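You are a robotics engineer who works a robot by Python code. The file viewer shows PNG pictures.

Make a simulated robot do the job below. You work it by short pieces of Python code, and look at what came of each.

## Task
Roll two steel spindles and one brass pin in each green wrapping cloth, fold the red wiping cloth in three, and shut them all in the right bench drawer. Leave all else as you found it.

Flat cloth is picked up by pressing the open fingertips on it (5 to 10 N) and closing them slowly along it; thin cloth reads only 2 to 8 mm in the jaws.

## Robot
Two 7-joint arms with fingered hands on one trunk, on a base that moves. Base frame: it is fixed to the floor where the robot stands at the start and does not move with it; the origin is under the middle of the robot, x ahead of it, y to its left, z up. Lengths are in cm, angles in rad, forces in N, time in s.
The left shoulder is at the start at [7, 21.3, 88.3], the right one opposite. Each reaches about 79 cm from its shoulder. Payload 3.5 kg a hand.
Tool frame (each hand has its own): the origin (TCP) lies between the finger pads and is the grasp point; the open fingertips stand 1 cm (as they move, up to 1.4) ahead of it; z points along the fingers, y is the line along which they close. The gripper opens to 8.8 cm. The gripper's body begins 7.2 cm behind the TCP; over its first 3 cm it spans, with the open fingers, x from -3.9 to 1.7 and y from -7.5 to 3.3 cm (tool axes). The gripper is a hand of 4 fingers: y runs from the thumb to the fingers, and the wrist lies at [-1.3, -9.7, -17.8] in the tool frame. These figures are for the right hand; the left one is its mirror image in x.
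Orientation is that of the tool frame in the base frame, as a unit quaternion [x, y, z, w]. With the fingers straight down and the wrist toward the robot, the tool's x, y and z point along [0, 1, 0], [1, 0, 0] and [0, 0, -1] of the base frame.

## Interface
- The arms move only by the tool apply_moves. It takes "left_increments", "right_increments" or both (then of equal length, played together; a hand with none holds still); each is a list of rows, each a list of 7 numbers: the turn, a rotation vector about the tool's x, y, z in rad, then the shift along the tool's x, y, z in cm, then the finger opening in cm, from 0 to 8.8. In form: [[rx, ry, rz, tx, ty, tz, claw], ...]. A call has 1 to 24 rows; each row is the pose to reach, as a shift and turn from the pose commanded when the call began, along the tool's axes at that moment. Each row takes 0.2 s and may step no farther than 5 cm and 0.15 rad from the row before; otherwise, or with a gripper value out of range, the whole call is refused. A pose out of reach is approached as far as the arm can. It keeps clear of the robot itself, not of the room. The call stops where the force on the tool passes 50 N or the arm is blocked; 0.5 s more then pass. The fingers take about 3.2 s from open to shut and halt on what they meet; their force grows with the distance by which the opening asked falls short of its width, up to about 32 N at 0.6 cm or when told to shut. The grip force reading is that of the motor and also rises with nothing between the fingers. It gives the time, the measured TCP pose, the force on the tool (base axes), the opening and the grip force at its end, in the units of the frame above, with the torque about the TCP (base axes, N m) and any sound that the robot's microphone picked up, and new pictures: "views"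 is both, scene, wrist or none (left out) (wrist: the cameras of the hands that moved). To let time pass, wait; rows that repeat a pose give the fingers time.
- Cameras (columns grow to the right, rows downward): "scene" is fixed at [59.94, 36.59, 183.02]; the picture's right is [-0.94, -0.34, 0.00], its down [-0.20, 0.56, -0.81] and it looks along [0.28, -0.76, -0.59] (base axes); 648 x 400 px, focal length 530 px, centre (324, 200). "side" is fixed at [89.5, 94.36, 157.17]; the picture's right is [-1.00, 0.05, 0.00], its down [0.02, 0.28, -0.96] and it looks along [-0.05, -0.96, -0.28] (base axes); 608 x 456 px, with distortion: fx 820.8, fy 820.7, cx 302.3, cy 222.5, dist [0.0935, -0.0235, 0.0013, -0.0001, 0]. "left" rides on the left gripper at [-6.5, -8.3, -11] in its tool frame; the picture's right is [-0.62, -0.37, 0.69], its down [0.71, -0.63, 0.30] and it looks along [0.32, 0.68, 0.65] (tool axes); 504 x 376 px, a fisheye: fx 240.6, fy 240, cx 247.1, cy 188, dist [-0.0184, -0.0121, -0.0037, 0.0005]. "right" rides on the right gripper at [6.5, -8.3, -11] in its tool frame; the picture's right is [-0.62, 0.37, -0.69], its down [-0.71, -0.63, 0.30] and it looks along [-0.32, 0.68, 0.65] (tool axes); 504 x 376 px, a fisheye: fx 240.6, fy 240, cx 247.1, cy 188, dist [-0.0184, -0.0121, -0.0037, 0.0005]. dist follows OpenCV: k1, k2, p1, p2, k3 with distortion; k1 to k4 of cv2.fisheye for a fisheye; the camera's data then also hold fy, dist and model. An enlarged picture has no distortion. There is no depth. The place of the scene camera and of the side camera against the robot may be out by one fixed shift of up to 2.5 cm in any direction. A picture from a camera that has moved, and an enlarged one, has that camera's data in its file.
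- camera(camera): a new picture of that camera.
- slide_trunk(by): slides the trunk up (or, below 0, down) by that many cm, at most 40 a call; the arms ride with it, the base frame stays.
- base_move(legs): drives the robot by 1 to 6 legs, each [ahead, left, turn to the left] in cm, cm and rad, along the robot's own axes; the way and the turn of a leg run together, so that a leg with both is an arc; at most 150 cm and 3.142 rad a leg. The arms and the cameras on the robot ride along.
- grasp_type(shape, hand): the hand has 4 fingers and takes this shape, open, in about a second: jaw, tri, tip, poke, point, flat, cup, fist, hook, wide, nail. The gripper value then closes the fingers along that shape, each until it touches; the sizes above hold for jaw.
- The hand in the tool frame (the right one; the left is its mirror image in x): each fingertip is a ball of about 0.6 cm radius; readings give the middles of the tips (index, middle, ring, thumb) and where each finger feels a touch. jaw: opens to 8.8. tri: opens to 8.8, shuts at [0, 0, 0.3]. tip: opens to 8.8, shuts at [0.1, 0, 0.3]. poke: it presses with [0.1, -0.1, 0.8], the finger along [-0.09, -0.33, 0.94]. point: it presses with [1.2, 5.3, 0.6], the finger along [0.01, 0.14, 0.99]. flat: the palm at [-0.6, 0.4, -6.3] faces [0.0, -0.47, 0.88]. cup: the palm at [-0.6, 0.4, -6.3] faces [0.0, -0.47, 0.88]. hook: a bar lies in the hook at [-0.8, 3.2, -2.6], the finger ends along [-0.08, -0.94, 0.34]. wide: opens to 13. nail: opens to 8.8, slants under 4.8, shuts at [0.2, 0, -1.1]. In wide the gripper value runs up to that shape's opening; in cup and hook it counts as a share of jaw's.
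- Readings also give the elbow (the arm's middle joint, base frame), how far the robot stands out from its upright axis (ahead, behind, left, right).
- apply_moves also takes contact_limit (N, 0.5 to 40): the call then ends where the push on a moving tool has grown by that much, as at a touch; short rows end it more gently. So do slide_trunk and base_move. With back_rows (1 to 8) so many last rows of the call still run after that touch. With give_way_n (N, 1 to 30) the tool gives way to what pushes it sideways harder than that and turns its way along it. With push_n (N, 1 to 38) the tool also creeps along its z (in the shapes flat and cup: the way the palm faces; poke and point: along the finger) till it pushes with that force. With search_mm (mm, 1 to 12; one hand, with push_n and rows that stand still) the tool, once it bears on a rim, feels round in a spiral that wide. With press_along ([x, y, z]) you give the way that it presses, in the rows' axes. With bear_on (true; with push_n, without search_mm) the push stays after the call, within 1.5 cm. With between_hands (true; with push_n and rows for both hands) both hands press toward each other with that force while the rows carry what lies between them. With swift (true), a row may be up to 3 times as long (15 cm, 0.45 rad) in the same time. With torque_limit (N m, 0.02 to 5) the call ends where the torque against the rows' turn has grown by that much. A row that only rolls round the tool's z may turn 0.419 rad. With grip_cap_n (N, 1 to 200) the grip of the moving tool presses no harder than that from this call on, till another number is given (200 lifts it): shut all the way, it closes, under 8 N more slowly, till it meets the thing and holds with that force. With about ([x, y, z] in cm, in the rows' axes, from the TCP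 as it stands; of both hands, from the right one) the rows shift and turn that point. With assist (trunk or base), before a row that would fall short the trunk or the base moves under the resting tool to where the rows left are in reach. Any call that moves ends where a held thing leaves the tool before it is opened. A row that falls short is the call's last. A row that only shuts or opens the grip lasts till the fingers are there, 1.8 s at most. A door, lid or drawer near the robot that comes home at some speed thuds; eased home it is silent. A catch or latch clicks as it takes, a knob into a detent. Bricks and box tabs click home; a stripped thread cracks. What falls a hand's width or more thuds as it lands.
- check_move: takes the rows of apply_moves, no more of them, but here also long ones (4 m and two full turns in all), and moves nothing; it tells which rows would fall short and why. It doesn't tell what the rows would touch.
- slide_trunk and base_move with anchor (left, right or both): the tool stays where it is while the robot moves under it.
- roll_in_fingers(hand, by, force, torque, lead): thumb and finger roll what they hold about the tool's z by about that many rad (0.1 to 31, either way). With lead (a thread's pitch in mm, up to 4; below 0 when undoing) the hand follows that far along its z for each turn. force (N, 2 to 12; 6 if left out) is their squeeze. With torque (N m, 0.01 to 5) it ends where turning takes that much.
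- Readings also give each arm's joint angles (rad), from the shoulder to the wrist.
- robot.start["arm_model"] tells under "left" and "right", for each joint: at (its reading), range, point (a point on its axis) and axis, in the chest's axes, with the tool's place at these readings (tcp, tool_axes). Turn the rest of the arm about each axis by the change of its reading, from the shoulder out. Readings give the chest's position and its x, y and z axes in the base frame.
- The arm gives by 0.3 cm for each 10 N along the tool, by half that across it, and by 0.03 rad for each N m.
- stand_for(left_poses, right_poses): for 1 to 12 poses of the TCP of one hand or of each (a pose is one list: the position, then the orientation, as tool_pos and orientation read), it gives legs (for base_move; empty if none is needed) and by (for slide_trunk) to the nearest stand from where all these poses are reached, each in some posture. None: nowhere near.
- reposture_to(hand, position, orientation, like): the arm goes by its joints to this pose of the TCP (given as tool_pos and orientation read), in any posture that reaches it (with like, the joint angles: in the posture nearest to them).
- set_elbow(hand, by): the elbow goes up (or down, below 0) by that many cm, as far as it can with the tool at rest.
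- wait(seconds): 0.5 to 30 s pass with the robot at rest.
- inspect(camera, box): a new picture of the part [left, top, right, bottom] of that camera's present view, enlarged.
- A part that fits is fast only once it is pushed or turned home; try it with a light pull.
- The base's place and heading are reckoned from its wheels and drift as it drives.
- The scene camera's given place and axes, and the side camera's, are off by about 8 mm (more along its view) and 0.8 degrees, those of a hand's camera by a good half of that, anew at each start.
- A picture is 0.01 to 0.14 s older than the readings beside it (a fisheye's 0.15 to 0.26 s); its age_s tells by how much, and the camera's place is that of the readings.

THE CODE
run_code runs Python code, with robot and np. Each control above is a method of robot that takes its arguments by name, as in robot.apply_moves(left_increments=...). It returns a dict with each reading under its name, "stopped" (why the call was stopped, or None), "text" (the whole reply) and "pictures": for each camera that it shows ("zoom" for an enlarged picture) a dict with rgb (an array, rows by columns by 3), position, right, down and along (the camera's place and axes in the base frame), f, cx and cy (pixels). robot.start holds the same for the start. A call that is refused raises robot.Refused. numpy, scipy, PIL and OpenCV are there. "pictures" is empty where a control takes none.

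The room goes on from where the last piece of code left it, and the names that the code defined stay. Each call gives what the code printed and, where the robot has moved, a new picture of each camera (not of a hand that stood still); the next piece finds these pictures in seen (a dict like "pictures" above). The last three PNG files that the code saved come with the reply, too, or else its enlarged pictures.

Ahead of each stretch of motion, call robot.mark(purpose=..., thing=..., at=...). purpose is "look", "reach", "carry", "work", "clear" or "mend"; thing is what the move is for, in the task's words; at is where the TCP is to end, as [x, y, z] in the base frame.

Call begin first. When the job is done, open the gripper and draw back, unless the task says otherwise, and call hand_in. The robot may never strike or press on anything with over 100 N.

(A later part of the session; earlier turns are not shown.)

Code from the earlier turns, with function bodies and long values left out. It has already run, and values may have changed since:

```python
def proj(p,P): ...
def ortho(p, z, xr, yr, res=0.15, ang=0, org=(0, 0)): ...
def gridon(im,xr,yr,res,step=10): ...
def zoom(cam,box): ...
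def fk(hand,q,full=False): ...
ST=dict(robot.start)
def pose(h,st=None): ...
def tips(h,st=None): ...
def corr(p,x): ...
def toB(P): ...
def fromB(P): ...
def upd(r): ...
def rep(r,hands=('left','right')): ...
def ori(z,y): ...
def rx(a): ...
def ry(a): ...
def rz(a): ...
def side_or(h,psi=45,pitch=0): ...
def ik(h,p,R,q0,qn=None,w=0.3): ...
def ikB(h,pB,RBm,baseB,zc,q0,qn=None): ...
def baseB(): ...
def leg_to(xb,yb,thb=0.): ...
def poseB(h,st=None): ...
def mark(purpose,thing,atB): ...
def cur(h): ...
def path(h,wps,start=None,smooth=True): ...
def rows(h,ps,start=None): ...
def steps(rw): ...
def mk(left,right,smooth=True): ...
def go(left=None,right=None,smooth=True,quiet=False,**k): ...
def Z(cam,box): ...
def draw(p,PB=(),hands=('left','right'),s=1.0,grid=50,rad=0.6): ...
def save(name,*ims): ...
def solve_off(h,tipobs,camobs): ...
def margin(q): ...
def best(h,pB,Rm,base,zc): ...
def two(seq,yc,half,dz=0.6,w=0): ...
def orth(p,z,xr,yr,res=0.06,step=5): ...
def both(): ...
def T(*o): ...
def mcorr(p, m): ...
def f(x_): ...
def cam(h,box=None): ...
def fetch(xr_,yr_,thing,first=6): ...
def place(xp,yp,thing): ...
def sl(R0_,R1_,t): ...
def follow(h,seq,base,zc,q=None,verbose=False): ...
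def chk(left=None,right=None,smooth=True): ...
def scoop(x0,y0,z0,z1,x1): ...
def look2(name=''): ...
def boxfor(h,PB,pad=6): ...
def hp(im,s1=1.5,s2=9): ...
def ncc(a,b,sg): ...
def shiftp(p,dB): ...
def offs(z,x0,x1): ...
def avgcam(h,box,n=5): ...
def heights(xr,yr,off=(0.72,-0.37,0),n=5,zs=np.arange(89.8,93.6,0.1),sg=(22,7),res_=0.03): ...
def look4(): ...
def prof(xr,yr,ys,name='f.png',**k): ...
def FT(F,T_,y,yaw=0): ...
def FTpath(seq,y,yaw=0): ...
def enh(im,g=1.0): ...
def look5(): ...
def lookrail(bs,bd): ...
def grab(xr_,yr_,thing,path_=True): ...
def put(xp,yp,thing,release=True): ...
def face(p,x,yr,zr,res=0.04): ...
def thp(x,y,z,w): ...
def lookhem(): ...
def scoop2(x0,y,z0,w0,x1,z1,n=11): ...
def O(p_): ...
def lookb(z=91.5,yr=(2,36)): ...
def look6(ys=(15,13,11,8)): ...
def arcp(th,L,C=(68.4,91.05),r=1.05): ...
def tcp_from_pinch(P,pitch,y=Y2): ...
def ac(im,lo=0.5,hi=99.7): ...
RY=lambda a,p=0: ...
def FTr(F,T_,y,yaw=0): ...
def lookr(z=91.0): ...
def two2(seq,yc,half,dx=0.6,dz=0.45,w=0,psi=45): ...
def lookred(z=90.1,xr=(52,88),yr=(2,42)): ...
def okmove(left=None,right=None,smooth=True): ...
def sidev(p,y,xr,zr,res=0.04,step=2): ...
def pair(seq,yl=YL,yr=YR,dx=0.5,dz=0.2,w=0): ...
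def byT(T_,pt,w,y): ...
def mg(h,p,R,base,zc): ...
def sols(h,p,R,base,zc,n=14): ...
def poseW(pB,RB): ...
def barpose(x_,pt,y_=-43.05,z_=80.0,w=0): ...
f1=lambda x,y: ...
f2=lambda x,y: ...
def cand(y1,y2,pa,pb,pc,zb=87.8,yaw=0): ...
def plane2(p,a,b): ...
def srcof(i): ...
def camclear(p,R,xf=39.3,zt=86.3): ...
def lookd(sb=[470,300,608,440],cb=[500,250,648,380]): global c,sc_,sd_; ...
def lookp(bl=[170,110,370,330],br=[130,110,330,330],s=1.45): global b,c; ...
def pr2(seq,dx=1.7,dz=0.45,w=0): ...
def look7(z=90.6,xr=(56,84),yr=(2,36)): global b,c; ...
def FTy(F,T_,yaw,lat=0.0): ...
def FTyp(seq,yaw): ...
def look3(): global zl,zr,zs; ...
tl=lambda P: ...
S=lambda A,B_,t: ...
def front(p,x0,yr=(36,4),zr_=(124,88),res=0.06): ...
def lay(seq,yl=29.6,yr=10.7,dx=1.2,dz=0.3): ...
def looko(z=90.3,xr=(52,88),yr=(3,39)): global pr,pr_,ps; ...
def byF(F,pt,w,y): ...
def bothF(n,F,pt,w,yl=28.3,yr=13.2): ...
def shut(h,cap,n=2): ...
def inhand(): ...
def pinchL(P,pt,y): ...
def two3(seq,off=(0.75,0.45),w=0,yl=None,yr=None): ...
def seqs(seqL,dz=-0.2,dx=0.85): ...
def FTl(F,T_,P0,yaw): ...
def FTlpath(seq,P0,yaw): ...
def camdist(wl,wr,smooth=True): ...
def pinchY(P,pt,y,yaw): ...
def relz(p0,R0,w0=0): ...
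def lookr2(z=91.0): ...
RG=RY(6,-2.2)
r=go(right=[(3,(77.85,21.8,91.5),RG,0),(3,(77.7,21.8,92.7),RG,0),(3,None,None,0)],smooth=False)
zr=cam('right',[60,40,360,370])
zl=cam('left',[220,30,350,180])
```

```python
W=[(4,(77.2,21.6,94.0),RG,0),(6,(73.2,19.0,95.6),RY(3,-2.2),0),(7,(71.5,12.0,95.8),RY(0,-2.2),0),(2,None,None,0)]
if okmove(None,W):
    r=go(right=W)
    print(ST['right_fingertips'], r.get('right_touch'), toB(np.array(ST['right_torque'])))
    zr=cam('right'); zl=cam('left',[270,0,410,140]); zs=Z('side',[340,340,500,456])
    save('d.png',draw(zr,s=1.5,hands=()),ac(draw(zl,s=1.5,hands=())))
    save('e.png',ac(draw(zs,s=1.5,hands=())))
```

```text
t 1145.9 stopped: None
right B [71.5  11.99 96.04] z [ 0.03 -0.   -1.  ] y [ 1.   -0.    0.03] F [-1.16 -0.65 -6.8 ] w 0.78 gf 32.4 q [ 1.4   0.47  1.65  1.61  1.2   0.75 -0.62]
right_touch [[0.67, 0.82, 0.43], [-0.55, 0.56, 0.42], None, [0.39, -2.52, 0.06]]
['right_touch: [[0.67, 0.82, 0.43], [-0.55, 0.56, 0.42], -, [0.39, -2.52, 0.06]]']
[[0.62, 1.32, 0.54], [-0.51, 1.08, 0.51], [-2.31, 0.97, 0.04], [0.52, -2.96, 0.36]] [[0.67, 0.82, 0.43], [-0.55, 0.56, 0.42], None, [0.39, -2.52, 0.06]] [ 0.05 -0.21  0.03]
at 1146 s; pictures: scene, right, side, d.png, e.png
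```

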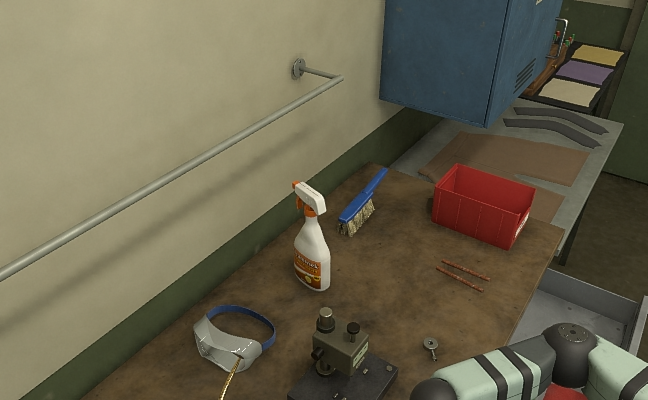

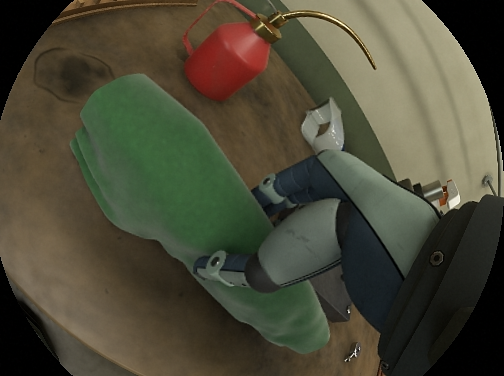

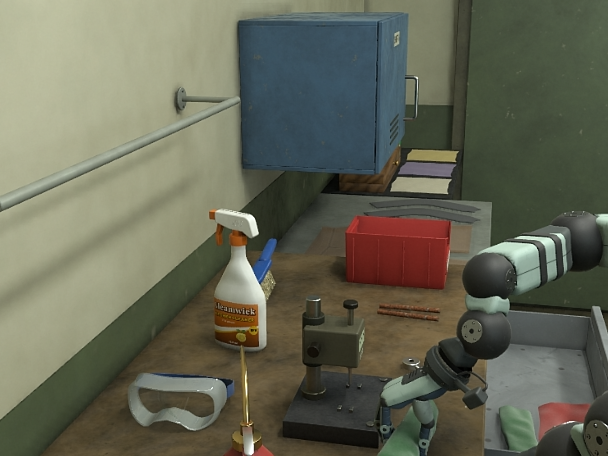

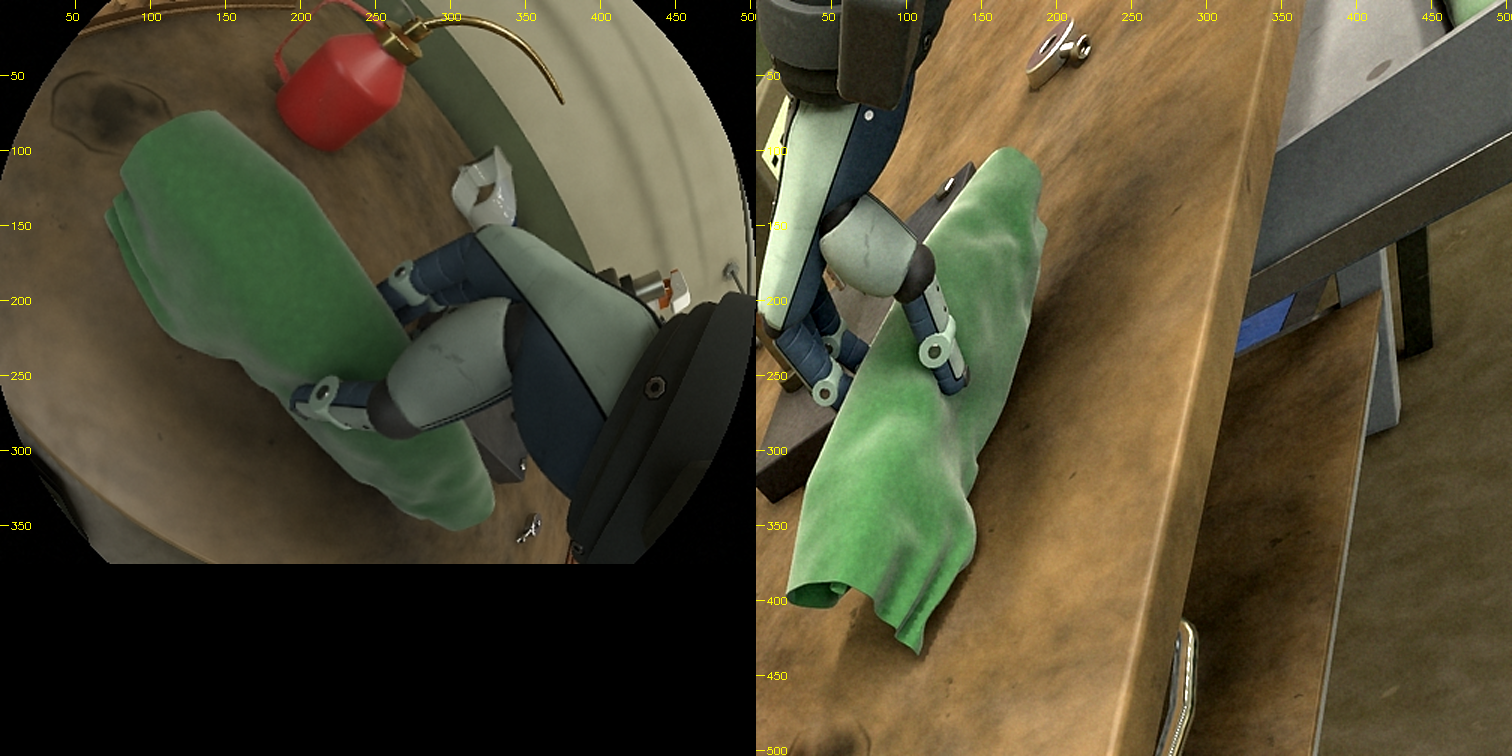

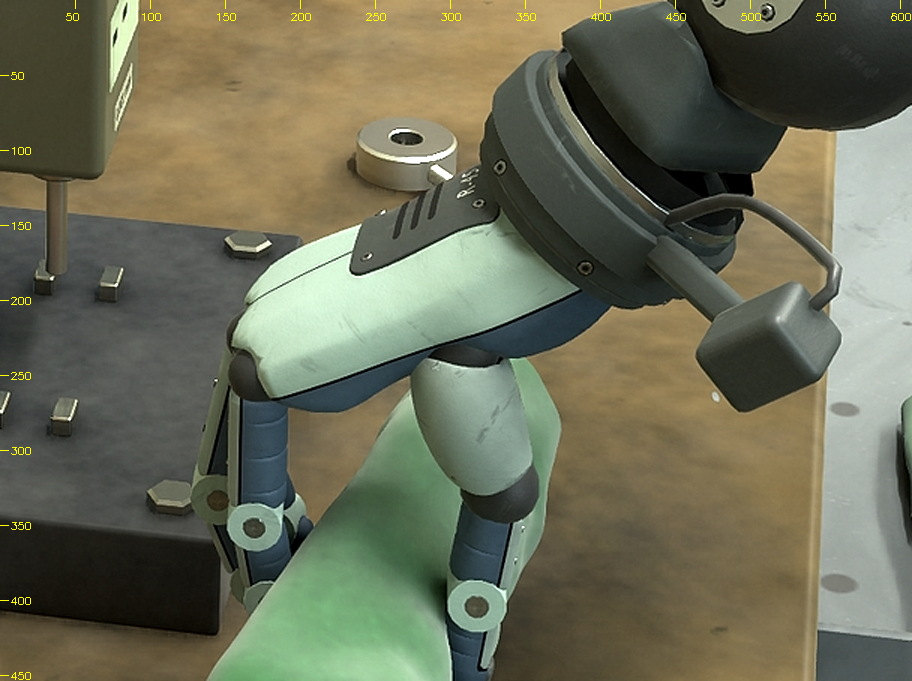

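```python
lg=leg_to(2.8,-29.0); print(lg)
mark('carry','green wrapping cloth roll (second)',(52.5,-58.5,76.5))
r=upd(robot.base_move(legs=[lg],contact_limit=10)); rep(r); print(baseB())
print(ST['right_fingertips'], r.get('right_touch'), toB(np.array(ST['right_torque'])))
zr=cam('right'); zl=cam('left'); zs=Z('side',[420,260,608,456]); zc=Z('scene',[440,230,648,400])
save('d.png',draw(zr,s=1.5,hands=()),draw(zl,s=1.5,hands=()))
save('e.png',ac(draw(zs,s=1.4,hands=())),ac(draw(zc,s=1.3,hands=())))
```

```text
[-11.329886525945136, -50.128420025636686, 0.0050000000000000044]
t 1164.6 stopped: None
left B [ 48.35  -6.33 103.08] z [ 0.07 -0.04 -1.  ] y [ 0.82 -0.56  0.08] F [ 1.13 -0.3   0.5 ] w 8.06 gf 0.0 q [ 2.03  1.28  1.05  2.21  0.73  0.16 -1.31]
right B [ 59.96 -38.18  96.04] z [ 0.03 -0.   -1.  ] y [1.   0.   0.03] F [-1.16 -0.65 -6.6 ] w 0.78 gf 31.7 q [ 1.4   0.47  1.65  1.61  1.2   0.76 -0.62]
right_touch [[0.68, 0.82, 0.46], [-0.63, 0.57, 0.42], None, [0.4, -2.48, 0.12]]
[  2.75 -29.09   0.  ]
[[0.55, 1.18, 0.48], [-0.51, 1.08, 0.51], [-2.31, 0.97, 0.04], [0.52, -2.96, 0.36]] [[0.68, 0.82, 0.46], [-0.63, 0.57, 0.42], None, [0.4, -2.48, 0.12]] [ 0.03 -0.2   0.02]
at 1165 s; pictures: scene, right, left, side, d.png, e.png
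```

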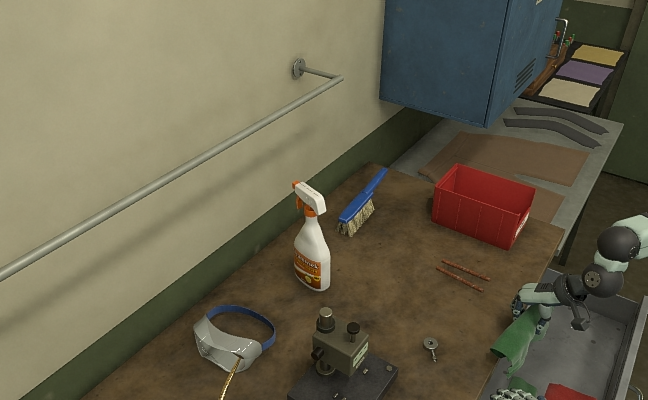

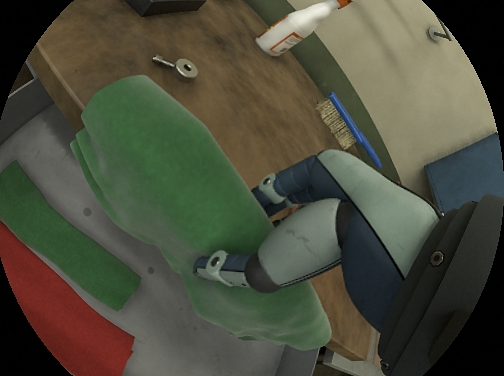

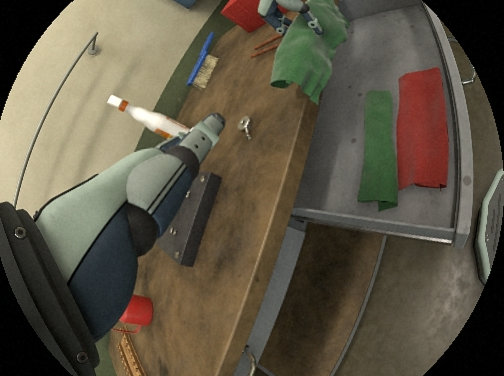

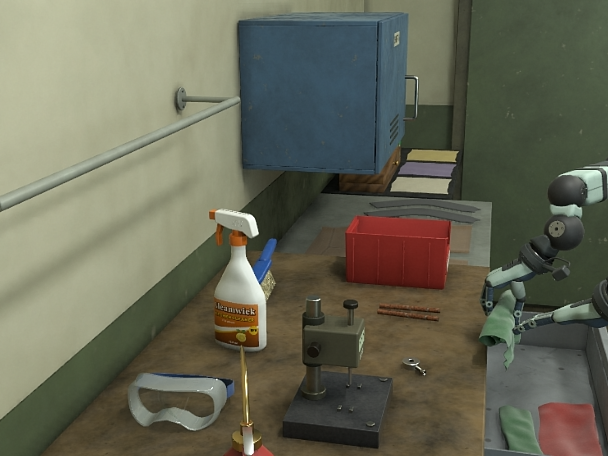

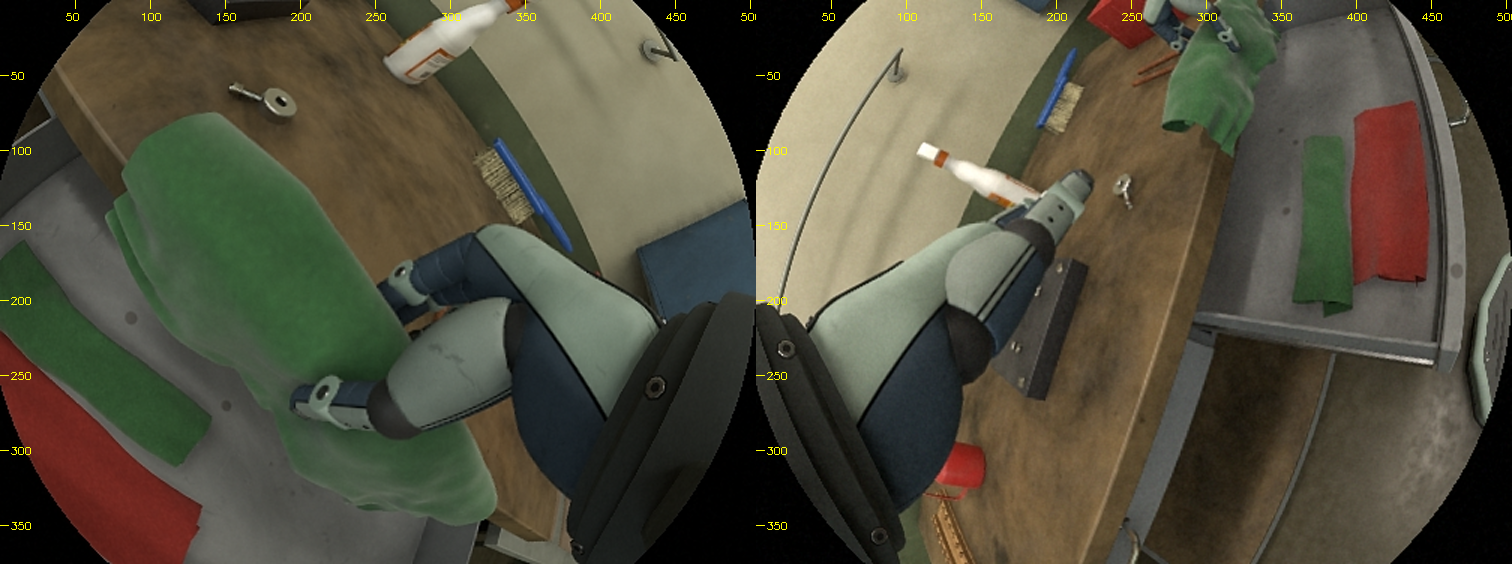

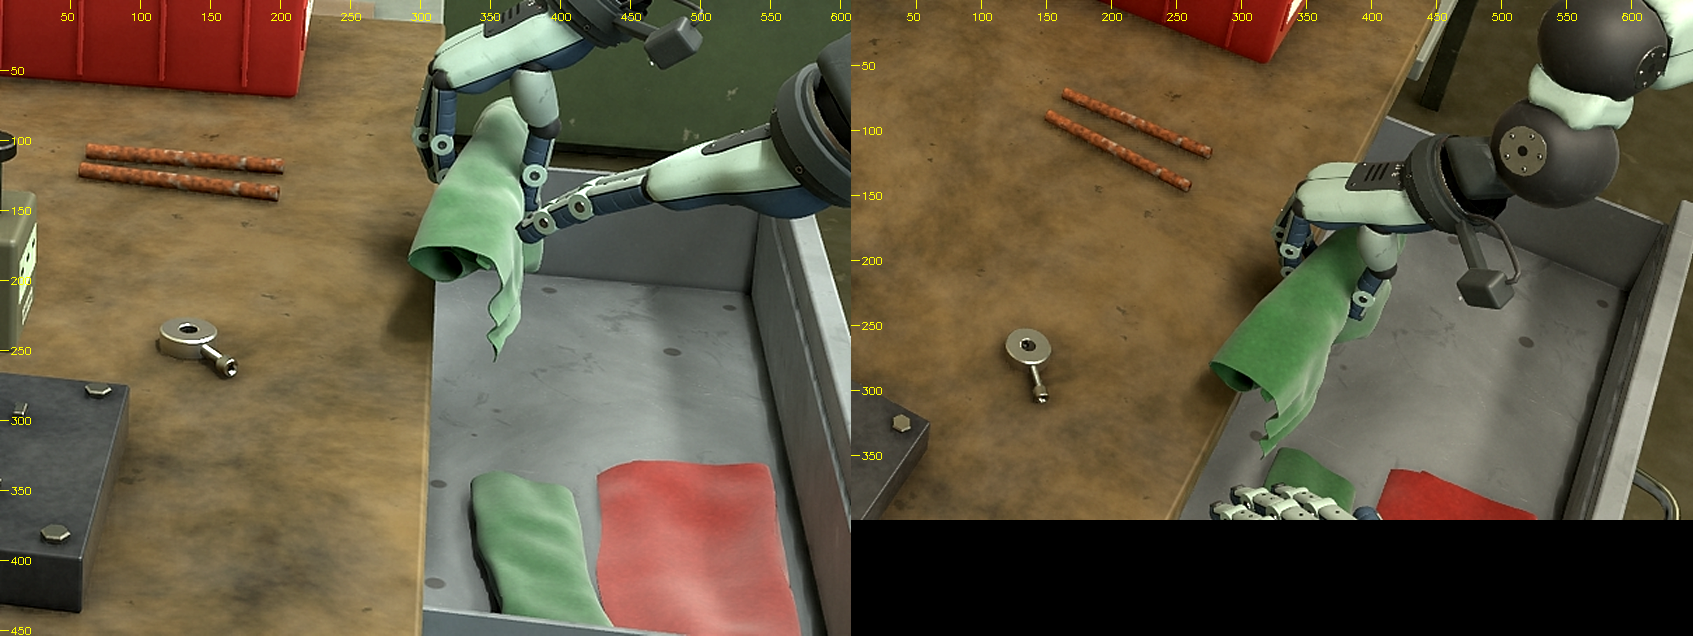

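```python
save('d.png',ac(orth(zr,75.0,(34,70),(-80,-10),0.07,5)))
zl2=cam('left',[310,0,504,200])
save('e.png',ac(orth(zl,75.0,(30,70),(-80,-8),0.07,5)))
save('f.png',ac(orth(zr,90.0,(54,70),(-80,-10),0.07,2)))
print(toB(zr['position']),toB(zl['position']))
# fixed cameras: hand against the drawer
print('side: TCP px', [np.round(v,1) for v in proj(zs,fromB(cur('right')[0]))] if 'proj' in globals() else None)
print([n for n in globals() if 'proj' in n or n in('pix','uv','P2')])
```

```text
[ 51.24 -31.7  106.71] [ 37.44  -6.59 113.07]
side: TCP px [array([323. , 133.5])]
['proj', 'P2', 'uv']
at 1165 s; pictures: d.png, e.png, f.png
```

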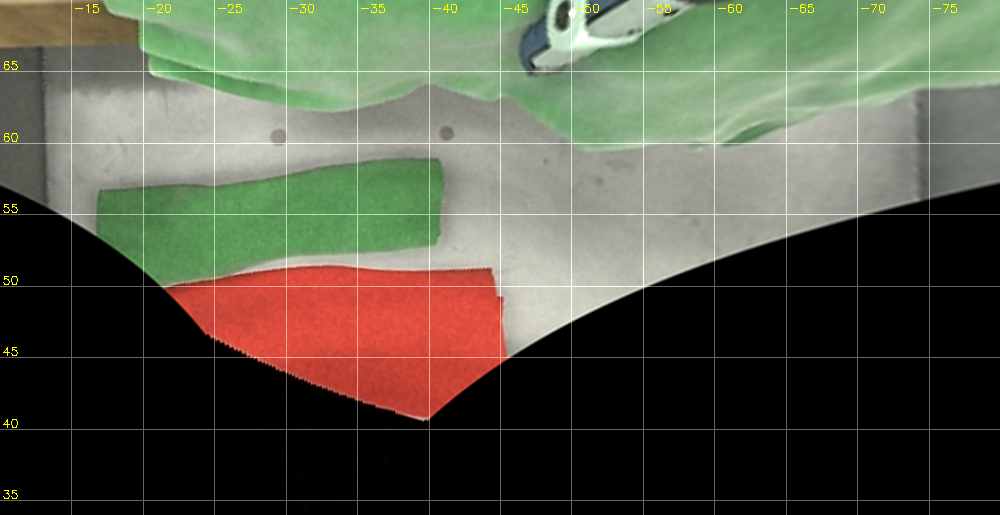

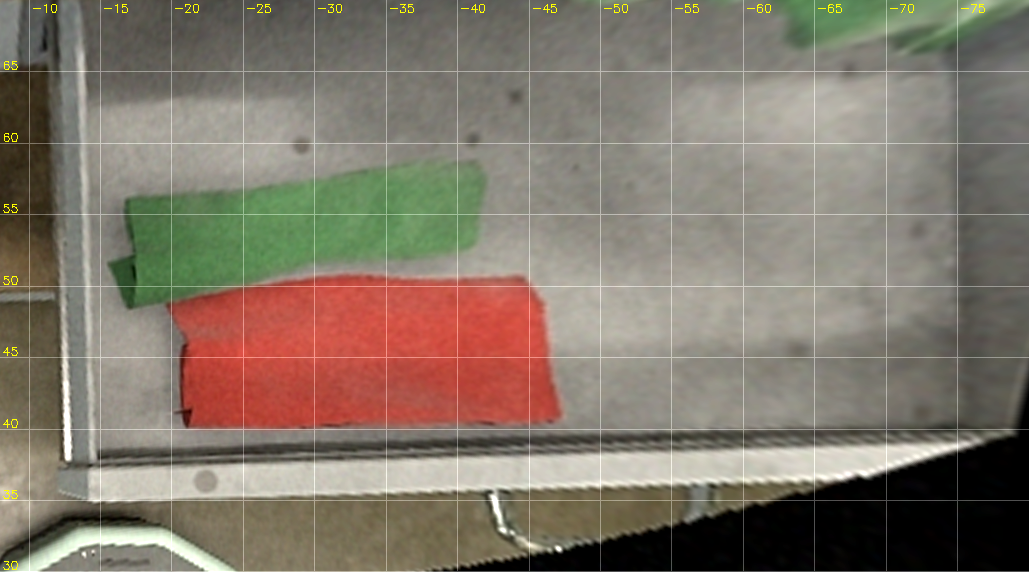

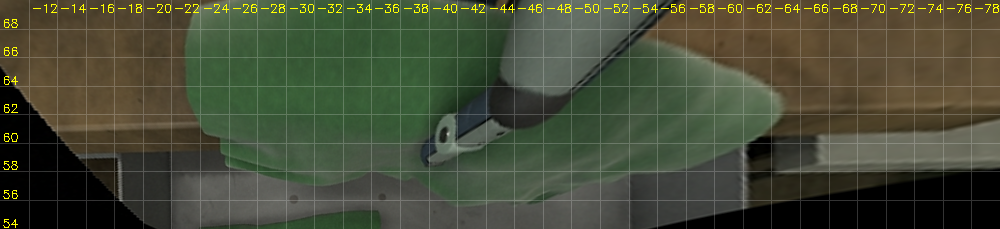

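```python
YD=-59.0
W=[(6,(58.2,-45.5,95.5),RY(0.5,-4),0),(9,(57.3,YD+0.6,91.5),RY(1.2,-8),0),(8,(57.5,YD,82.6),RY(1.5,-10),0)]
W2=[(3,(56.6,YD,80.2),RY(1.5,-8),0),(4,(54.3,YD,78.0),RY(1.5,-3),0),(3,(53.2,YD,76.8),RY(1.5,0),0),(2,(53.0,YD,75.8),RY(1.5,0),0)]
print([camclear(p,R,40.4,86.3) for n,p,R,w in W+W2])
chk(None,[(n//2,p,R,w) for n,p,R,w in W]+[(n,p,R,w) for n,p,R,w in W2])
if okmove(None,W):
    r=go(right=W)
    print(ST['right_fingertips'], r.get('right_touch'), toB(np.array(ST['right_torque'])))
    zr=cam('right'); zl=cam('left',[290,0,450,140]); zs=Z('side',[450,300,608,456]); zc=Z('scene',[490,260,648,400])
    save('d.png',draw(zr,s=1.5,hands=()),ac(draw(zl,s=1.5,hands=())))
    save('e.png',ac(draw(zs,s=1.4,hands=())),ac(draw(zc,s=1.3,hands=())))
```

```text
[20.4, 15.4, 6.9, 5.0, 3.4, 2.7, 1.7]
{'right_increments': (23, (4.28, 0.022))} ['every row is in reach']
t 1170.3 stopped: None
right B [ 57.61 -58.94  82.59] z [ 0.17  0.01 -0.99] y [0.99 0.03 0.17] F [-1.23 -0.78 -6.3 ] w 0.51 gf 32.1 q [ 1.06  1.02  1.41  1.61  0.12  0.55 -1.44]
right_touch [[0.55, 0.35, 0.38], [-0.57, 0.29, 0.47], None, [0.3, -1.38, -0.01]]
['right_touch: [[0.55, 0.35, 0.38], [-0.57, 0.29, 0.47], -, [0.3, -1.38, -0.01]]']
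[[0.52, 0.78, 0.4], [-0.73, 0.64, 0.49], [-2.24, 0.46, -0.14], [0.27, -1.92, 0.26]] [[0.55, 0.35, 0.38], [-0.57, 0.29, 0.47], None, [0.3, -1.38, -0.01]] [ 0.06 -0.18  0.03]
at 1172 s; pictures: scene, right, side, d.png, e.png
```

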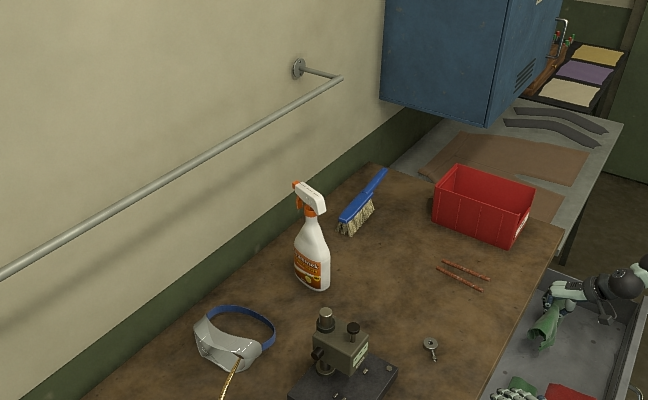

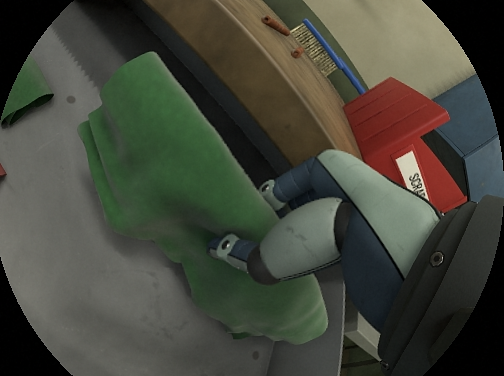

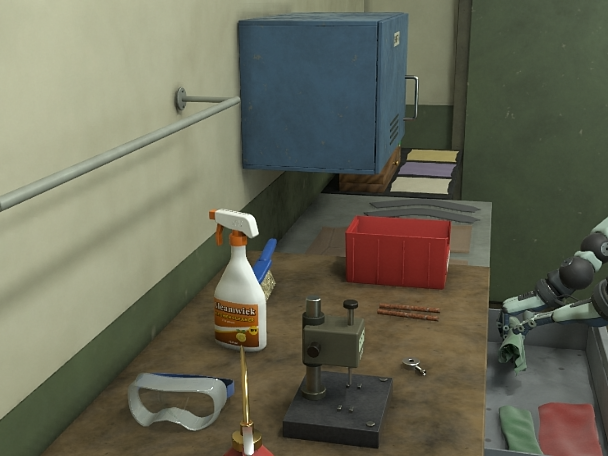

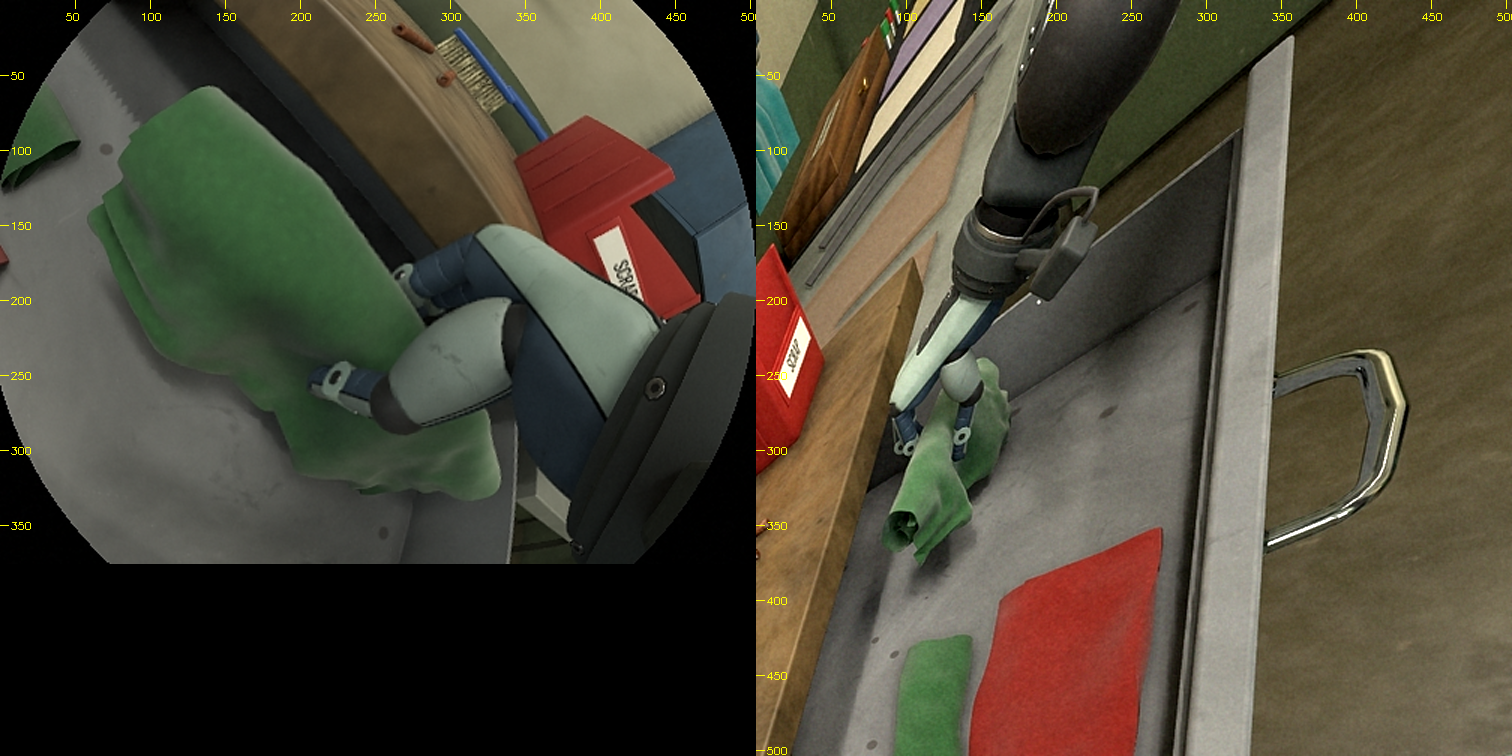

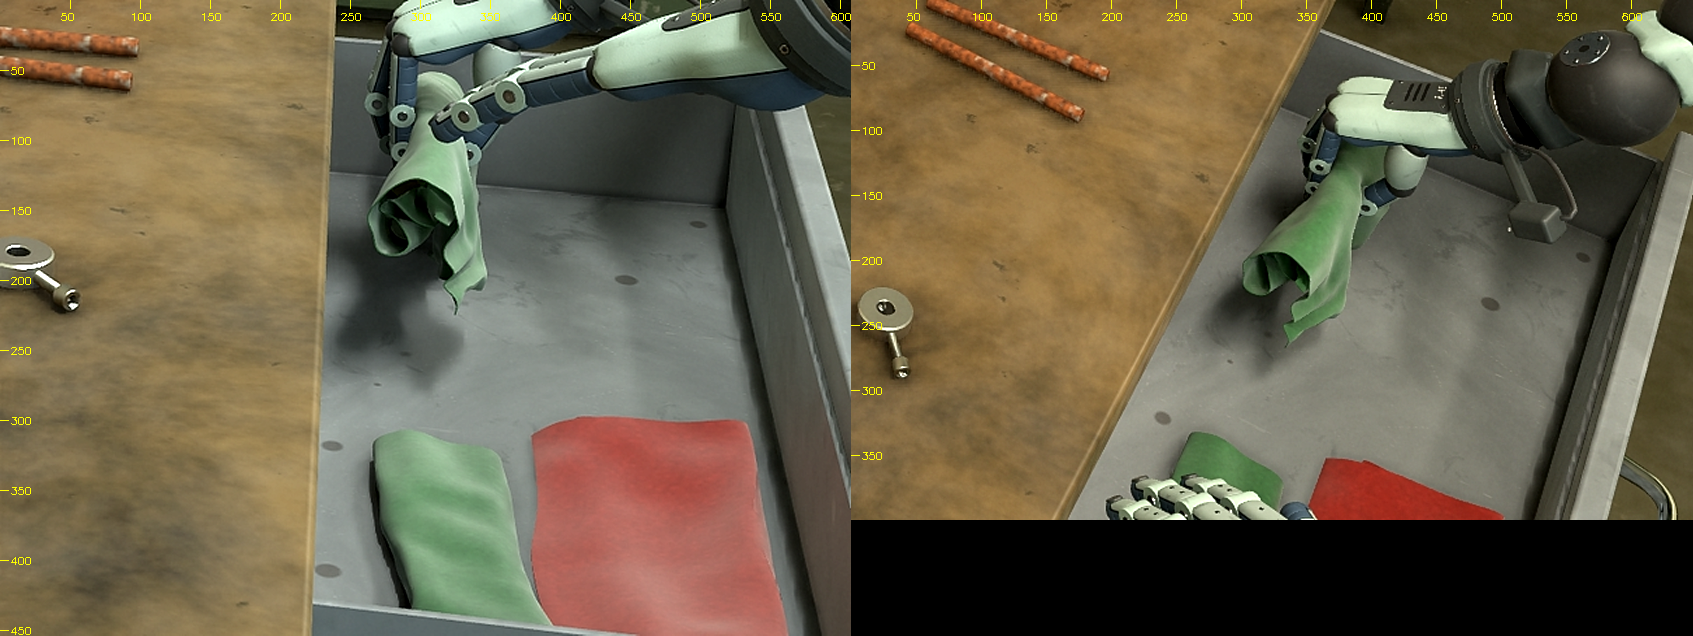

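```python
W=[(3,(57.1,YD,80.0),RY(1.5,-8),0),(4,(54.6,YD,78.2),RY(1.5,-3),0),(3,(53.3,YD,76.9),RY(1.5,0),0)]
r=go(right=W)
print(ST['right_fingertips'], r.get('right_touch'))
if r['stopped'] is None:
    r=go(right=[(5,(53.0,YD,75.5),RY(1.5,0),0)],smooth=False,contact_limit=4.5)
    print(ST['right_fingertips'], r.get('right_touch'))
zr=cam('right'); zl=cam('left',[310,20,430,130]); zs=Z('side',[480,320,590,420]); zc=Z('scene',[510,280,630,380])
save('d.png',draw(zr,s=1.5,hands=()),ac(draw(zl,s=1.5,hands=())))
save('e.png',ac(draw(zs,s=1.4,hands=())),ac(draw(zc,s=1.3,hands=())))
```

```text
t 1175.4 stopped: None
right B [ 53.28 -58.97  77.  ] z [ 0. -0. -1.] y [1.   0.02 0.  ] F [-0.68 -0.51 -5.8 ] w 0.0 gf 32.3 q [ 1.    0.98  1.39  1.54  0.23  0.52 -1.37]
right_touch [[0.53, 0.62, -0.18], [-0.79, -0.1, 0.67], None, [0.4, -1.06, -0.15]]
['right_touch: [[0.53, 0.62, -0.18], [-0.79, -0.1, 0.67], -, [0.4, -1.06, -0.15]]']
[[0.53, 0.77, 0.49], [-0.94, 0.25, 0.49], [-2.24, 0.46, -0.14], [0.52, -1.52, 0.34]] [[0.53, 0.62, -0.18], [-0.79, -0.1, 0.67], None, [0.4, -1.06, -0.15]]
t 1176.8 stopped: stopped in row 3 (right hand): the force on the tool changed by as much as was asked; the commanded pose now lies on the row's line, as far along as the tool got
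right B [ 53.23 -58.89  76.8 ] z [ 0. -0. -1.] y [1.   0.03 0.  ] F [-0.23 -0.28 -5.2 ] w 0.0 gf 32.1 q [ 1.    0.97  1.38  1.54  0.22  0.52 -1.37]
right_touch [[0.69, 0.53, -0.26], [-0.77, -0.13, 0.77], None, [0.4, -1.07, -0.13]]
['right_touch: [[0.69, 0.53, -0.26], [-0.77, -0.13, 0.77], -, [0.4, -1.07, -0.13]]']
[[0.53, 0.77, 0.49], [-1.0, 0.25, 0.42], [-2.37, 0.4, -0.13], [0.56, -1.47, 0.22]] [[0.69, 0.53, -0.26], [-0.77, -0.13, 0.77], None, [0.4, -1.07, -0.13]]
at 1177 s; pictures: scene, right, side, d.png, e.png
```

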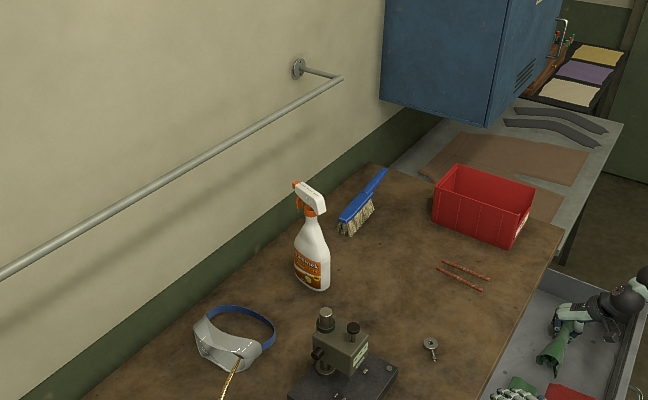

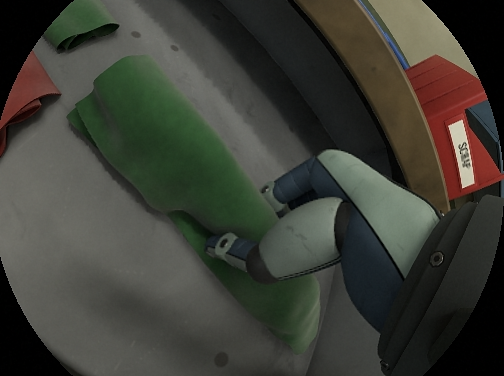

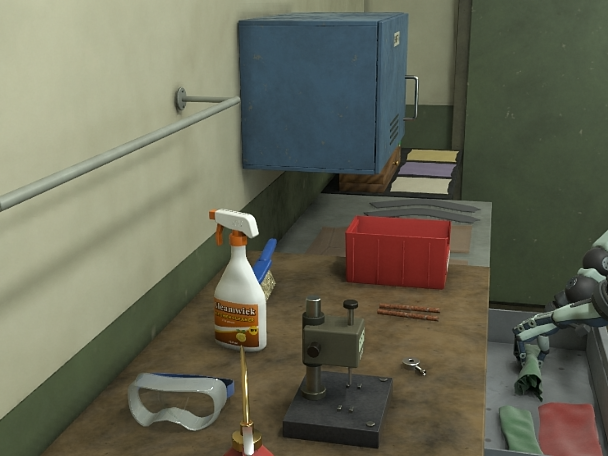

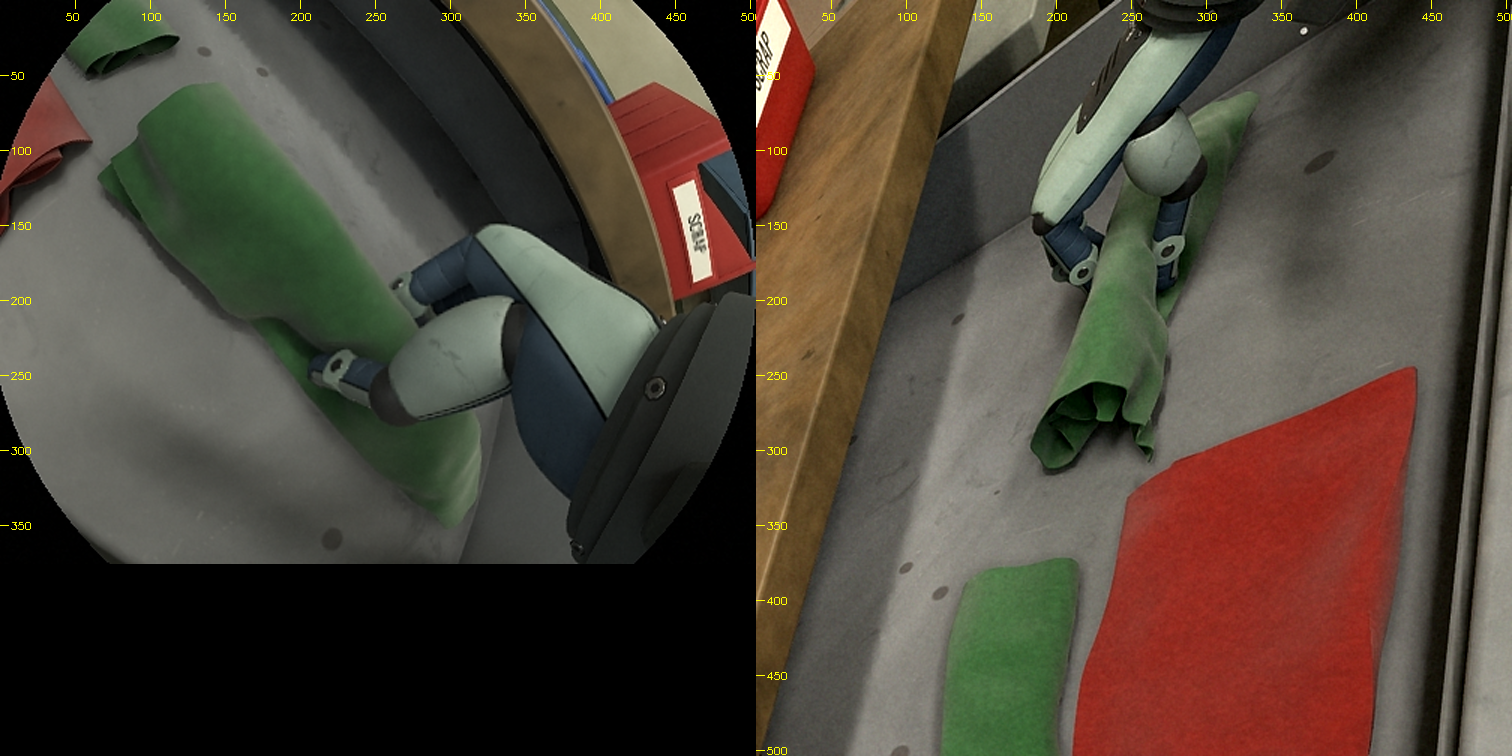

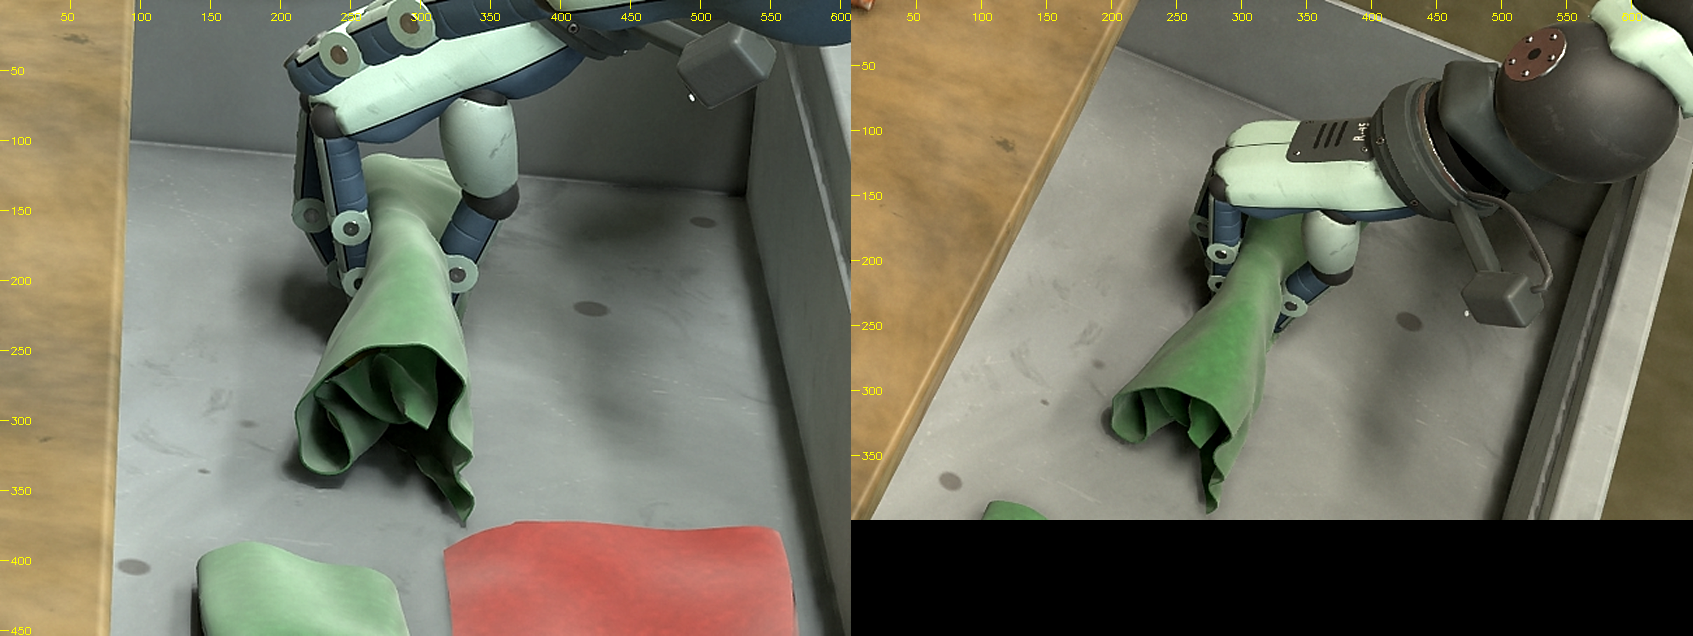

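```python
print(toB(np.array(ST['right_torque'])))
print(camclear((52.5,YD,75.8),RY(1.5,3),40.4,86.3))
r=go(right=[(5,(52.5,YD,75.7),RY(1.5,3),0)],smooth=False,contact_limit=7)
print(ST['right_fingertips'], r.get('right_touch'),toB(np.array(ST['right_torque'])))
print([np.round(toB(t),2) for t in tips('right')])
zr=cam('right'); zl=cam('left',[310,20,430,130]); zs=Z('side',[480,320,590,420]); zc=Z('scene',[510,280,630,380])
save('d.png',draw(zr,s=1.5,hands=()),ac(draw(zl,s=1.5,hands=())))
save('e.png',ac(draw(zs,s=1.4,hands=())),ac(draw(zc,s=1.3,hands=())))
```

```text
[-0.01 -0.09  0.03]
2.3
t 1178.6 stopped: stopped in row 3 (right hand): the force on the tool changed by as much as was asked; the commanded pose now lies on the row's line, as far along as the tool got
right B [ 53.14 -58.95  76.75] z [-0.01 -0.   -1.  ] y [ 1.    0.03 -0.01] F [-1.08 -0.21 -3.4 ] w 0.0 gf 32.1 q [ 1.01  0.97  1.38  1.53  0.25  0.5  -1.36]
right_touch [[0.72, 0.45, -0.13], [-0.75, -0.11, 0.8], None, [0.5, -1.15, -0.11]]
['right_touch: [[0.72, 0.45, -0.13], [-0.75, -0.11, 0.8], -, [0.5, -1.15, -0.11]]']
[[0.53, 0.77, 0.49], [-1.0, 0.25, 0.42], [-2.15, 0.27, -0.1], [0.74, -1.47, 0.22]] [[0.72, 0.45, -0.13], [-0.75, -0.11, 0.8], None, [0.5, -1.15, -0.11]] [ 0.03 -0.12  0.02]
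[array([ 53.89, -58.4 ,  76.25]), array([ 53.41, -59.94,  76.33]), array([ 53.47, -61.09,  76.85]), array([ 51.65, -58.24,  76.55])]
at 1179 s; pictures: scene, side, d.png, e.png
```

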